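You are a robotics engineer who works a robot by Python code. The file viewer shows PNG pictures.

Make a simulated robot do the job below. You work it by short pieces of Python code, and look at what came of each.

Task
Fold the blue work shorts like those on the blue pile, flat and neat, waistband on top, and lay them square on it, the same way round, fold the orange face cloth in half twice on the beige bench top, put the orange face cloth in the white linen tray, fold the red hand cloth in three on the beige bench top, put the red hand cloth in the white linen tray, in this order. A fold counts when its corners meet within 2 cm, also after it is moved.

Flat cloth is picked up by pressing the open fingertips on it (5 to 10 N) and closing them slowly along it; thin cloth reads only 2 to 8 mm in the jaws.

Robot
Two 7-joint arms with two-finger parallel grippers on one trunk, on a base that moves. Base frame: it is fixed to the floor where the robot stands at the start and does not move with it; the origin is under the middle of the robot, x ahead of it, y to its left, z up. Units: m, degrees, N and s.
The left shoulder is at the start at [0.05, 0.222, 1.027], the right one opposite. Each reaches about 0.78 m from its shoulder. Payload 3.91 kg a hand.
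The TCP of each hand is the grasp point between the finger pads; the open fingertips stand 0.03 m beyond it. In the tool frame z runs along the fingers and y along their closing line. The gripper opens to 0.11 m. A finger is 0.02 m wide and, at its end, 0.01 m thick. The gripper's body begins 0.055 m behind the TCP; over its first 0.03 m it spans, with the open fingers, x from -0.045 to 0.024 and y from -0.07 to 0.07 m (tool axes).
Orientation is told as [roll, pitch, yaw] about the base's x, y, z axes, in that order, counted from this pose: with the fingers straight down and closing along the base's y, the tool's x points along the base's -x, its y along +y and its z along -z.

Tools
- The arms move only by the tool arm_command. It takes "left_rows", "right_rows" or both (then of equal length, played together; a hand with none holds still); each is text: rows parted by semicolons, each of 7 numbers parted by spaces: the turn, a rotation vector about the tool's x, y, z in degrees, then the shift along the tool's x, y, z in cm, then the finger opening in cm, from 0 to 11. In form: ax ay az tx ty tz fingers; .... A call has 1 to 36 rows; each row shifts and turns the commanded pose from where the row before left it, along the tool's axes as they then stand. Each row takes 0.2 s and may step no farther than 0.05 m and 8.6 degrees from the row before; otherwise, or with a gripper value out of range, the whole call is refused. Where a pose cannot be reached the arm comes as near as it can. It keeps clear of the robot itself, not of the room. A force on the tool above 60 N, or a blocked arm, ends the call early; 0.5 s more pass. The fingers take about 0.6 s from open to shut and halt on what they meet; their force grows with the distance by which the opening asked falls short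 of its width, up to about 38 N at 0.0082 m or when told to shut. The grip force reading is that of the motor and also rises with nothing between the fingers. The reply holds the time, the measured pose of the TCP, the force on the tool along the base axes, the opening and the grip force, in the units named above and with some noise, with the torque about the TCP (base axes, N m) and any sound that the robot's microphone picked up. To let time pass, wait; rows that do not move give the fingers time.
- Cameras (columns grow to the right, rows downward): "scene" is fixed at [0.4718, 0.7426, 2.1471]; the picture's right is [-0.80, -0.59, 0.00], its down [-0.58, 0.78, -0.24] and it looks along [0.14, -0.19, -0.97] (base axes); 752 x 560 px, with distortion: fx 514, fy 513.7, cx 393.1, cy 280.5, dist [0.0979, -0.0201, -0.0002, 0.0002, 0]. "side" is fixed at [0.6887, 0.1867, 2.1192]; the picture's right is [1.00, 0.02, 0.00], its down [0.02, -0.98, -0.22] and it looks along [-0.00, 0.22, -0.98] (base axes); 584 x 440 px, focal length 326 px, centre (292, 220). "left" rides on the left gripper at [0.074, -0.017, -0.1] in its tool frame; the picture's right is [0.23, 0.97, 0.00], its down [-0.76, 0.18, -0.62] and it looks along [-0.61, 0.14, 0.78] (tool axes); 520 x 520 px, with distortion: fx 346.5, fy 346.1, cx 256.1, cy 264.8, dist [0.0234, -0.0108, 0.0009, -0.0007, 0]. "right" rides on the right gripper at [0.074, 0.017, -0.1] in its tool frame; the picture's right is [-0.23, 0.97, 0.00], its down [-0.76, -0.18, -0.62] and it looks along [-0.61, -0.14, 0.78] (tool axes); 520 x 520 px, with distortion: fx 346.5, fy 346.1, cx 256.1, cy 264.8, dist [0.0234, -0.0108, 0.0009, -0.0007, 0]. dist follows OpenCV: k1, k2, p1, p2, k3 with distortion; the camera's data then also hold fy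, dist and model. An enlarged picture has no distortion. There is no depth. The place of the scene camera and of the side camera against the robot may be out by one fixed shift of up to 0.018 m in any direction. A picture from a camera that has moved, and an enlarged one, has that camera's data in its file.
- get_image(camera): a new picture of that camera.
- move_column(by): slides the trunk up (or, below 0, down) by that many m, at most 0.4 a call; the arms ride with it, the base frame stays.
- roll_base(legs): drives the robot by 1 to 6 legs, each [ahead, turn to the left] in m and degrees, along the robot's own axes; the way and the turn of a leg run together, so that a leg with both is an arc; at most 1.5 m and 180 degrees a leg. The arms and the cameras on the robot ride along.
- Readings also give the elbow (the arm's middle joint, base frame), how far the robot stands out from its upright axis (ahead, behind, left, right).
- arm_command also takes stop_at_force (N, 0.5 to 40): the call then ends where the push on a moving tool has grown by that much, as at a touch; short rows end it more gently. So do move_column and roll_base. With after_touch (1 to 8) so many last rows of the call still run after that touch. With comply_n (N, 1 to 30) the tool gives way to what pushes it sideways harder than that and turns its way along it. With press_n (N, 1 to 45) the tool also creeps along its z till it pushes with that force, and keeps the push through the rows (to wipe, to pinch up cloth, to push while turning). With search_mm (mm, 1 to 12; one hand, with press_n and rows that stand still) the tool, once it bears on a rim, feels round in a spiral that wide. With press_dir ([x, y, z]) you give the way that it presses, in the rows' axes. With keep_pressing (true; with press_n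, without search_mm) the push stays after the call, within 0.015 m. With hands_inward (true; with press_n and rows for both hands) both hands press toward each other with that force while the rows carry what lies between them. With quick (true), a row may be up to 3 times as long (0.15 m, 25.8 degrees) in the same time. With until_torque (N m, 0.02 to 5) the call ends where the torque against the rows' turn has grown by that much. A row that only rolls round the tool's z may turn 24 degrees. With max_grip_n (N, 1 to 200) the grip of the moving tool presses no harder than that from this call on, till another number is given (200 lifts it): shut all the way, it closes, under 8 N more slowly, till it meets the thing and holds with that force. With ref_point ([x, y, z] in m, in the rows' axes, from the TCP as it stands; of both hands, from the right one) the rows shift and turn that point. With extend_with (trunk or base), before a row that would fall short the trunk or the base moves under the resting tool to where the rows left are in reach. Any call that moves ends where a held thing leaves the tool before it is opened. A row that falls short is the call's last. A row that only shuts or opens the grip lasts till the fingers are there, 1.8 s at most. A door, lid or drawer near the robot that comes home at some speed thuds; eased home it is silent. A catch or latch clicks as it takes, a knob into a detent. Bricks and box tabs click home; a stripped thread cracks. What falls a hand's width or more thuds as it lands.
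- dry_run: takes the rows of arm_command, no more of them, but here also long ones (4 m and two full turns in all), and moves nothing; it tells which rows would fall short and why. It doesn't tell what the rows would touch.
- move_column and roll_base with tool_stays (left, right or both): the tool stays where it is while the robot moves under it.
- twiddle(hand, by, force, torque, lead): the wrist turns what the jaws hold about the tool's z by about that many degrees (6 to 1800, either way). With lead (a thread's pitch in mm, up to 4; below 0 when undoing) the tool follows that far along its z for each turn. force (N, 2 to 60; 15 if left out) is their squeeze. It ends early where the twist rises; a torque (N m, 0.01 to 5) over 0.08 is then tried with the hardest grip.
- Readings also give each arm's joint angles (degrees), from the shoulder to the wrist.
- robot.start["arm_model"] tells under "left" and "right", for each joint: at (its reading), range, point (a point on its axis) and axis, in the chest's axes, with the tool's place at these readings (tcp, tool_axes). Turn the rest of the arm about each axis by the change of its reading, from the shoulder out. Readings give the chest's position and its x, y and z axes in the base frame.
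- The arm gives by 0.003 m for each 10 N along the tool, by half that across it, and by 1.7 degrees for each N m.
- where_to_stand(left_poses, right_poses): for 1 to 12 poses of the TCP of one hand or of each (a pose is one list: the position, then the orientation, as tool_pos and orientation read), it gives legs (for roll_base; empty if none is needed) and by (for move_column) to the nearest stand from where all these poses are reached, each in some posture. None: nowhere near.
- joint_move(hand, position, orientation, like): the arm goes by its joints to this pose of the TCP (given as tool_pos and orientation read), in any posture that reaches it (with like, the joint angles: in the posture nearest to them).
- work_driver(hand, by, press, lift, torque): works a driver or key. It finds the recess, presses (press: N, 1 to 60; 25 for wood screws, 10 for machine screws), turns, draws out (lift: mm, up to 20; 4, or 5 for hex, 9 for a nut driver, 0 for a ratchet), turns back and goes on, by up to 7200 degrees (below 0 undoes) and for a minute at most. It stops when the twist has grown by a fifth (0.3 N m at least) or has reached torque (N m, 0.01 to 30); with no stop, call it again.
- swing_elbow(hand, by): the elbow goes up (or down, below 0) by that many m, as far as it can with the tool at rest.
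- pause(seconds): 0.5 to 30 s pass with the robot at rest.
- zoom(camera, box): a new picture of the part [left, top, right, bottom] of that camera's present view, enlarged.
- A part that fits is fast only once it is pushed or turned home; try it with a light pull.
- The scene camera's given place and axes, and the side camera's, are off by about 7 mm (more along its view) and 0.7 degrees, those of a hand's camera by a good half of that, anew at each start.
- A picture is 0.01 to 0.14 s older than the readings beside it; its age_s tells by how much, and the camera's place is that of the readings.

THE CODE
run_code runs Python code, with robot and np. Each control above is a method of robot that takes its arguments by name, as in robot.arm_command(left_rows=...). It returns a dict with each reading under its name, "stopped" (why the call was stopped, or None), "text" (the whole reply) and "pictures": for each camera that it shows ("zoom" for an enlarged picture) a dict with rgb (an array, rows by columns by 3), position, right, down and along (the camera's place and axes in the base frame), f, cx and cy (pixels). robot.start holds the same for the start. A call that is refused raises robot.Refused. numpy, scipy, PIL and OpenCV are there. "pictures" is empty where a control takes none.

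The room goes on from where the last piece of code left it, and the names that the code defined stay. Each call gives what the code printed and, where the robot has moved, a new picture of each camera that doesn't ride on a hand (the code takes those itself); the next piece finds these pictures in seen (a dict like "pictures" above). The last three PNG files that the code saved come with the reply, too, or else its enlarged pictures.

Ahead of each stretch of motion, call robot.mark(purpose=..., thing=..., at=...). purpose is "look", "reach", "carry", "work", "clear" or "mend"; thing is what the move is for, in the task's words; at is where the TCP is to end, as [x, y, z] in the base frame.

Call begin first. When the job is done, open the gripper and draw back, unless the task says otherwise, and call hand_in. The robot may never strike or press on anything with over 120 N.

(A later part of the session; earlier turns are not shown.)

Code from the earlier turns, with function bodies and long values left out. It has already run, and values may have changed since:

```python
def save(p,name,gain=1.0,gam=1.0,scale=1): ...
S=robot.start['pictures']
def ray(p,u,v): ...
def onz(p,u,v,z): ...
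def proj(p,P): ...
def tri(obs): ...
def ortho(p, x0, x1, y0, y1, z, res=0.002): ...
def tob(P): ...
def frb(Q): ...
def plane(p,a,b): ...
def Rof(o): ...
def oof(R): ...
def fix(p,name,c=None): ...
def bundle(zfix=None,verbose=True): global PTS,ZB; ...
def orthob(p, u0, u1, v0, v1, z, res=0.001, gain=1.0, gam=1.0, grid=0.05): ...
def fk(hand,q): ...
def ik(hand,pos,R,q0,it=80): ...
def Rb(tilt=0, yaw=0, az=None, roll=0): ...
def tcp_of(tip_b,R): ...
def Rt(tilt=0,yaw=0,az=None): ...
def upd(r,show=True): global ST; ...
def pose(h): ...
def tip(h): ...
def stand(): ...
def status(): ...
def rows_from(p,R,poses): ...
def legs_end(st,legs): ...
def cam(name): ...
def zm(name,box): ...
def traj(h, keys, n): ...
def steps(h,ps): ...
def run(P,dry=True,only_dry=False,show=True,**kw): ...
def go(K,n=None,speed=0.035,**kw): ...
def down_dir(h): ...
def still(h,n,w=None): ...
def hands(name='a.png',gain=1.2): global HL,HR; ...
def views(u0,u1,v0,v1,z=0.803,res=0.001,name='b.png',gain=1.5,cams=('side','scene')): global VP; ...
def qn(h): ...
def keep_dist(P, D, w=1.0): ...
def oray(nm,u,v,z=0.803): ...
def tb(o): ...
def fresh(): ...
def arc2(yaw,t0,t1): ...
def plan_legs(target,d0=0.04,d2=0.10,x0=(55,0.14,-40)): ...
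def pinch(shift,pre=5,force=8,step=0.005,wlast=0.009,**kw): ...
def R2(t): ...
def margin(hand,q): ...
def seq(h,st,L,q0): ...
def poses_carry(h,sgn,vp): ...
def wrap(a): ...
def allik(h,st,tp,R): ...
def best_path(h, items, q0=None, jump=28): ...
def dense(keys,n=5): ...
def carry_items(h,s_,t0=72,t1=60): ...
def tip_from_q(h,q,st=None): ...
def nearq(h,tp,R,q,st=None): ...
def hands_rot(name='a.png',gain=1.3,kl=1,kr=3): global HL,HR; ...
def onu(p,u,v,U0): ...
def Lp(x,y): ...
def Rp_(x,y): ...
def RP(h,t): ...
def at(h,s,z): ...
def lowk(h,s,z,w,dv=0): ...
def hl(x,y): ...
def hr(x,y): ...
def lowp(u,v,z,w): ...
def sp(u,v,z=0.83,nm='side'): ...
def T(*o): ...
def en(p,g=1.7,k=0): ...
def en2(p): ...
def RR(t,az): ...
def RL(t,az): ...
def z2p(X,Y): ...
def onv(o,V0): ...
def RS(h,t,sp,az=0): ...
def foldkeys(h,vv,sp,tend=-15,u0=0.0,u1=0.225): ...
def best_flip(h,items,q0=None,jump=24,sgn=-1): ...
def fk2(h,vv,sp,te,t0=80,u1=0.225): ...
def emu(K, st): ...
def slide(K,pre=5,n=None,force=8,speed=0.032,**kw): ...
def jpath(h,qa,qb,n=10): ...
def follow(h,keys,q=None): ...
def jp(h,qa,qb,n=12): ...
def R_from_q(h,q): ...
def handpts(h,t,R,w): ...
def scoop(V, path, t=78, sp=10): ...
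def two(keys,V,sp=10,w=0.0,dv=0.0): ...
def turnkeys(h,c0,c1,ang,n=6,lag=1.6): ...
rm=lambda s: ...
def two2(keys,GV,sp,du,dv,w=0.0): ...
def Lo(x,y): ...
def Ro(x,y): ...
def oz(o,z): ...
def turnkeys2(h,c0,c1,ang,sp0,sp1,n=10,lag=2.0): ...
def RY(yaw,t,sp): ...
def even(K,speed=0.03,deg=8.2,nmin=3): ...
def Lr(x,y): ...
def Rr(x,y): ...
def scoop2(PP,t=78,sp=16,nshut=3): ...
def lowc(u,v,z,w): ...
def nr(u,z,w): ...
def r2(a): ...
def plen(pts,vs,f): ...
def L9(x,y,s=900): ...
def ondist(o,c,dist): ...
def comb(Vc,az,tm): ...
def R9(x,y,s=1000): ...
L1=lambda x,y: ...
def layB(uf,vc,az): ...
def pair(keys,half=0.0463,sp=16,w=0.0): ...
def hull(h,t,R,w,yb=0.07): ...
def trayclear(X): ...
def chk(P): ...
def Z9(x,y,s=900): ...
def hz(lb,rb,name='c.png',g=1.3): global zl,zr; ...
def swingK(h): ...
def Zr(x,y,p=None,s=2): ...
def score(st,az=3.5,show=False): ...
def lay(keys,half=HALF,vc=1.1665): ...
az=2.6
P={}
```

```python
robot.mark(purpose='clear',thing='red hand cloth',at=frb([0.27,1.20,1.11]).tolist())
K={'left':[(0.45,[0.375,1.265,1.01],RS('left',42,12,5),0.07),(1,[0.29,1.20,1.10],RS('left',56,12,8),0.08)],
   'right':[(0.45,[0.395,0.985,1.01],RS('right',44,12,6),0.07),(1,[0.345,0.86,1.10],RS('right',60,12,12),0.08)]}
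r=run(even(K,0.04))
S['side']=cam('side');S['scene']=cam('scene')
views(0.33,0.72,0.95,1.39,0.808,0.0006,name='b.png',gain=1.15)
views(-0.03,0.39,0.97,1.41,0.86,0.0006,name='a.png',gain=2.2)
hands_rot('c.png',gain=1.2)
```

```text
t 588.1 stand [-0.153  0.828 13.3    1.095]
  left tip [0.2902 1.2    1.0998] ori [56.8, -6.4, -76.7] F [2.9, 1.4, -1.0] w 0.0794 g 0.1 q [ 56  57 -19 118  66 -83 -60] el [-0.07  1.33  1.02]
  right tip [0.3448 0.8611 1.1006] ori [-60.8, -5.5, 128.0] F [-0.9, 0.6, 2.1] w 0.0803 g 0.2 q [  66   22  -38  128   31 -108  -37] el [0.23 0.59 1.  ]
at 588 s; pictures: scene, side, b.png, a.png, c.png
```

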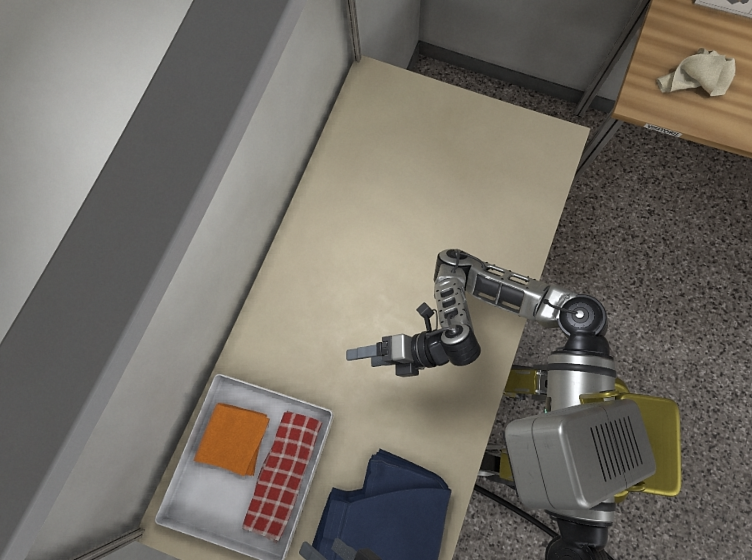

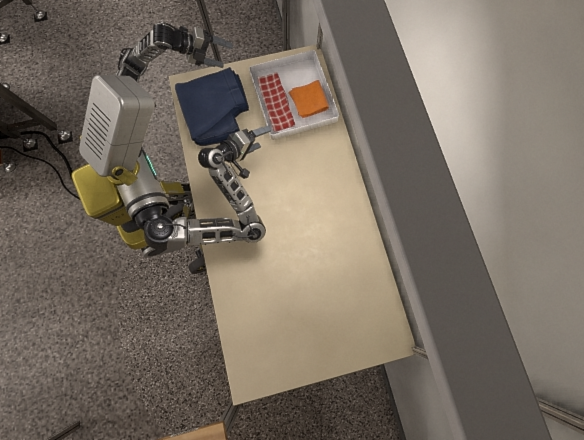

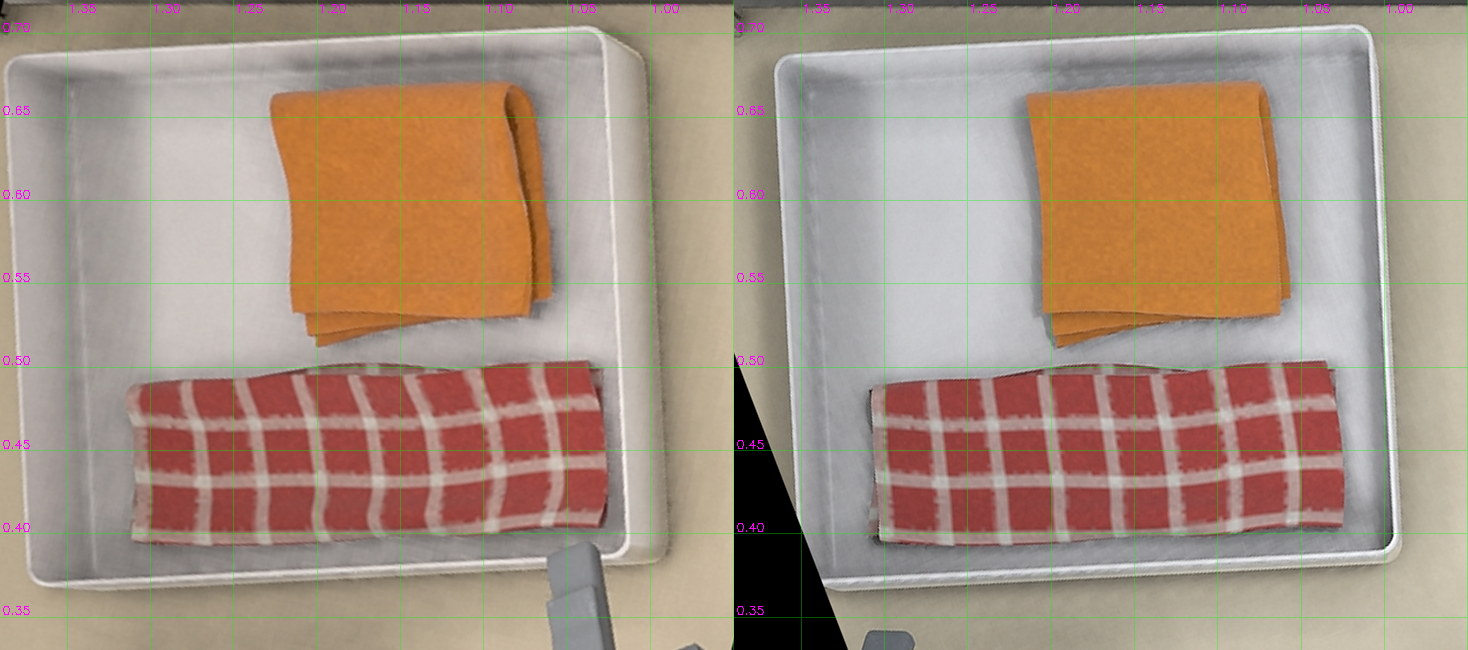

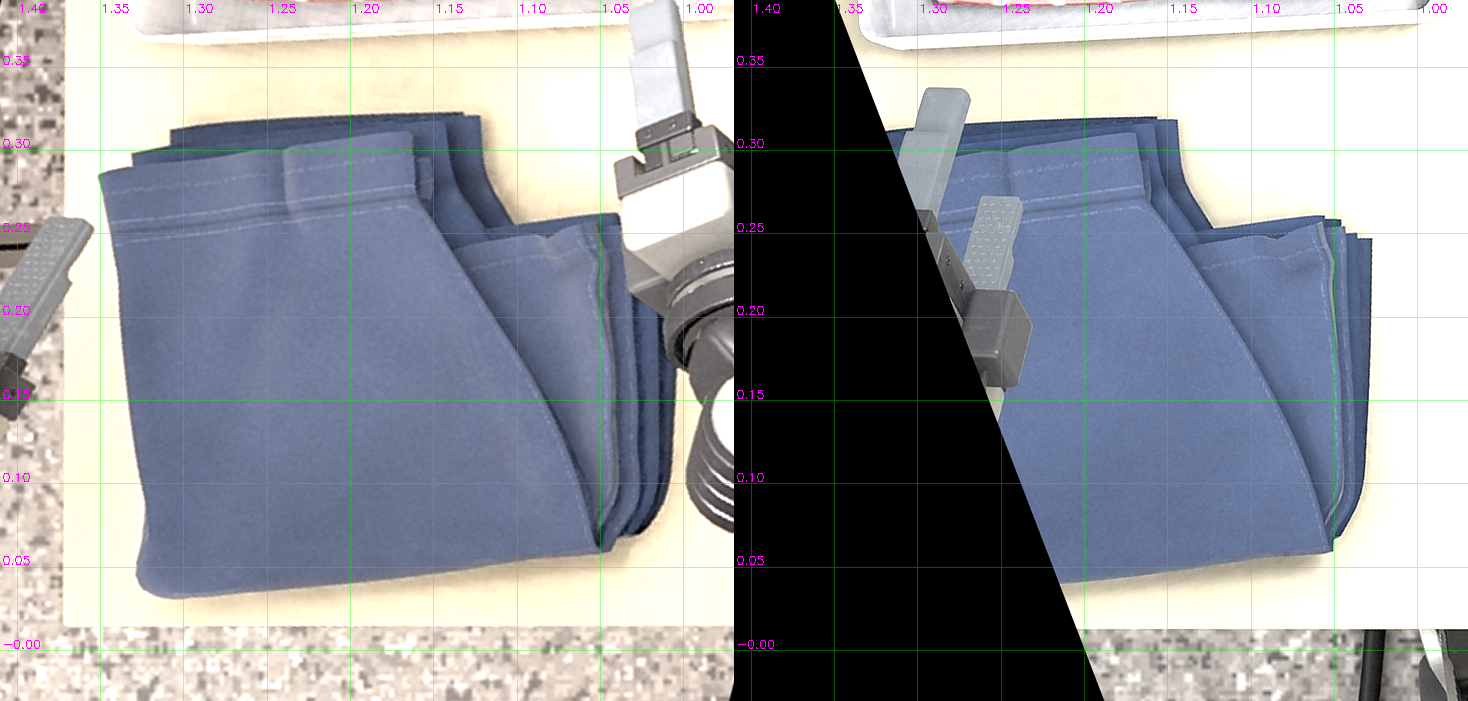

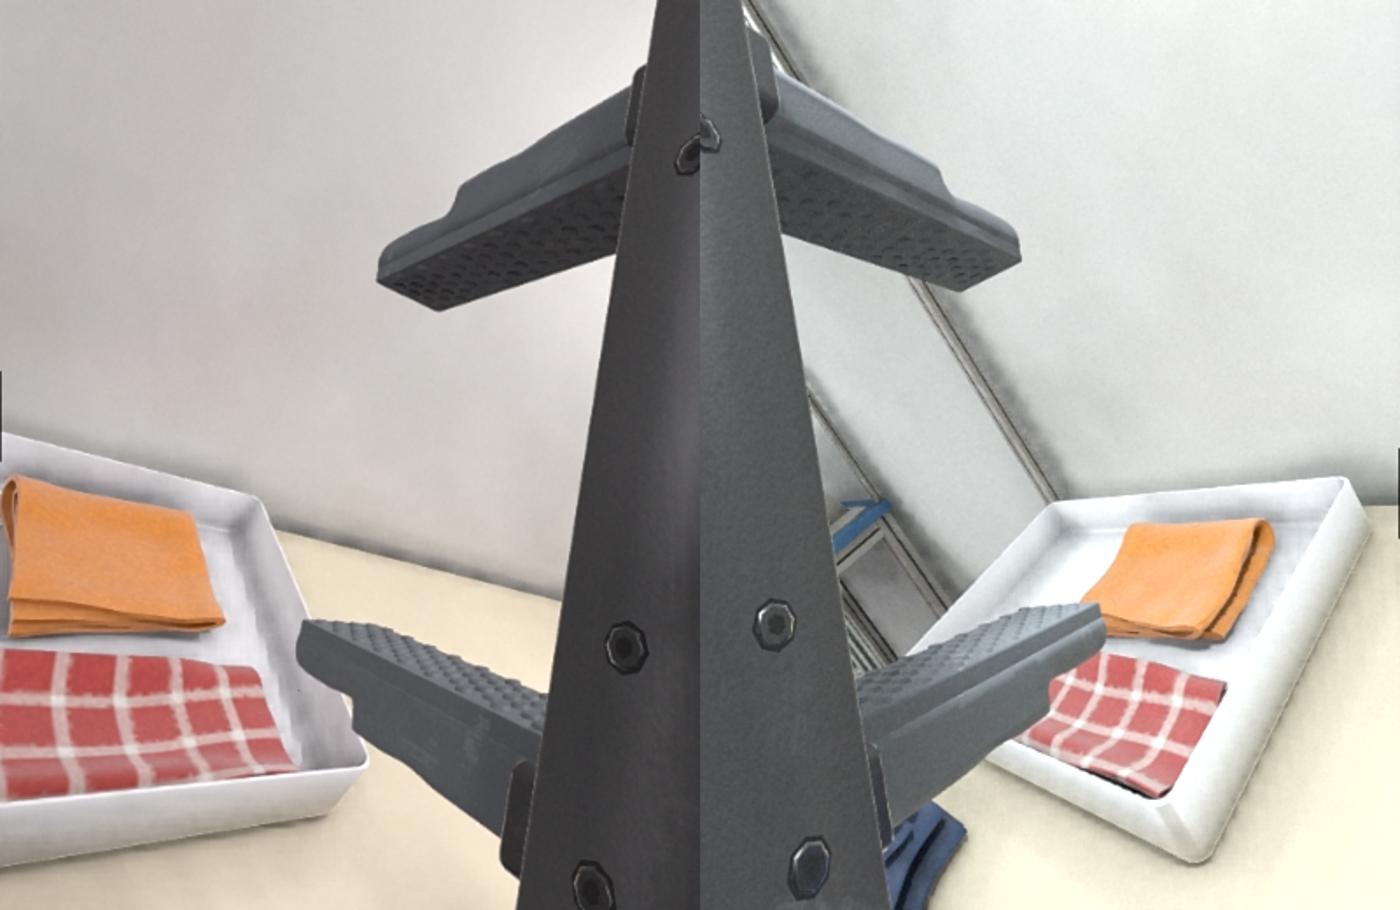

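Request:
hand_in()

```text
Handed in.
```

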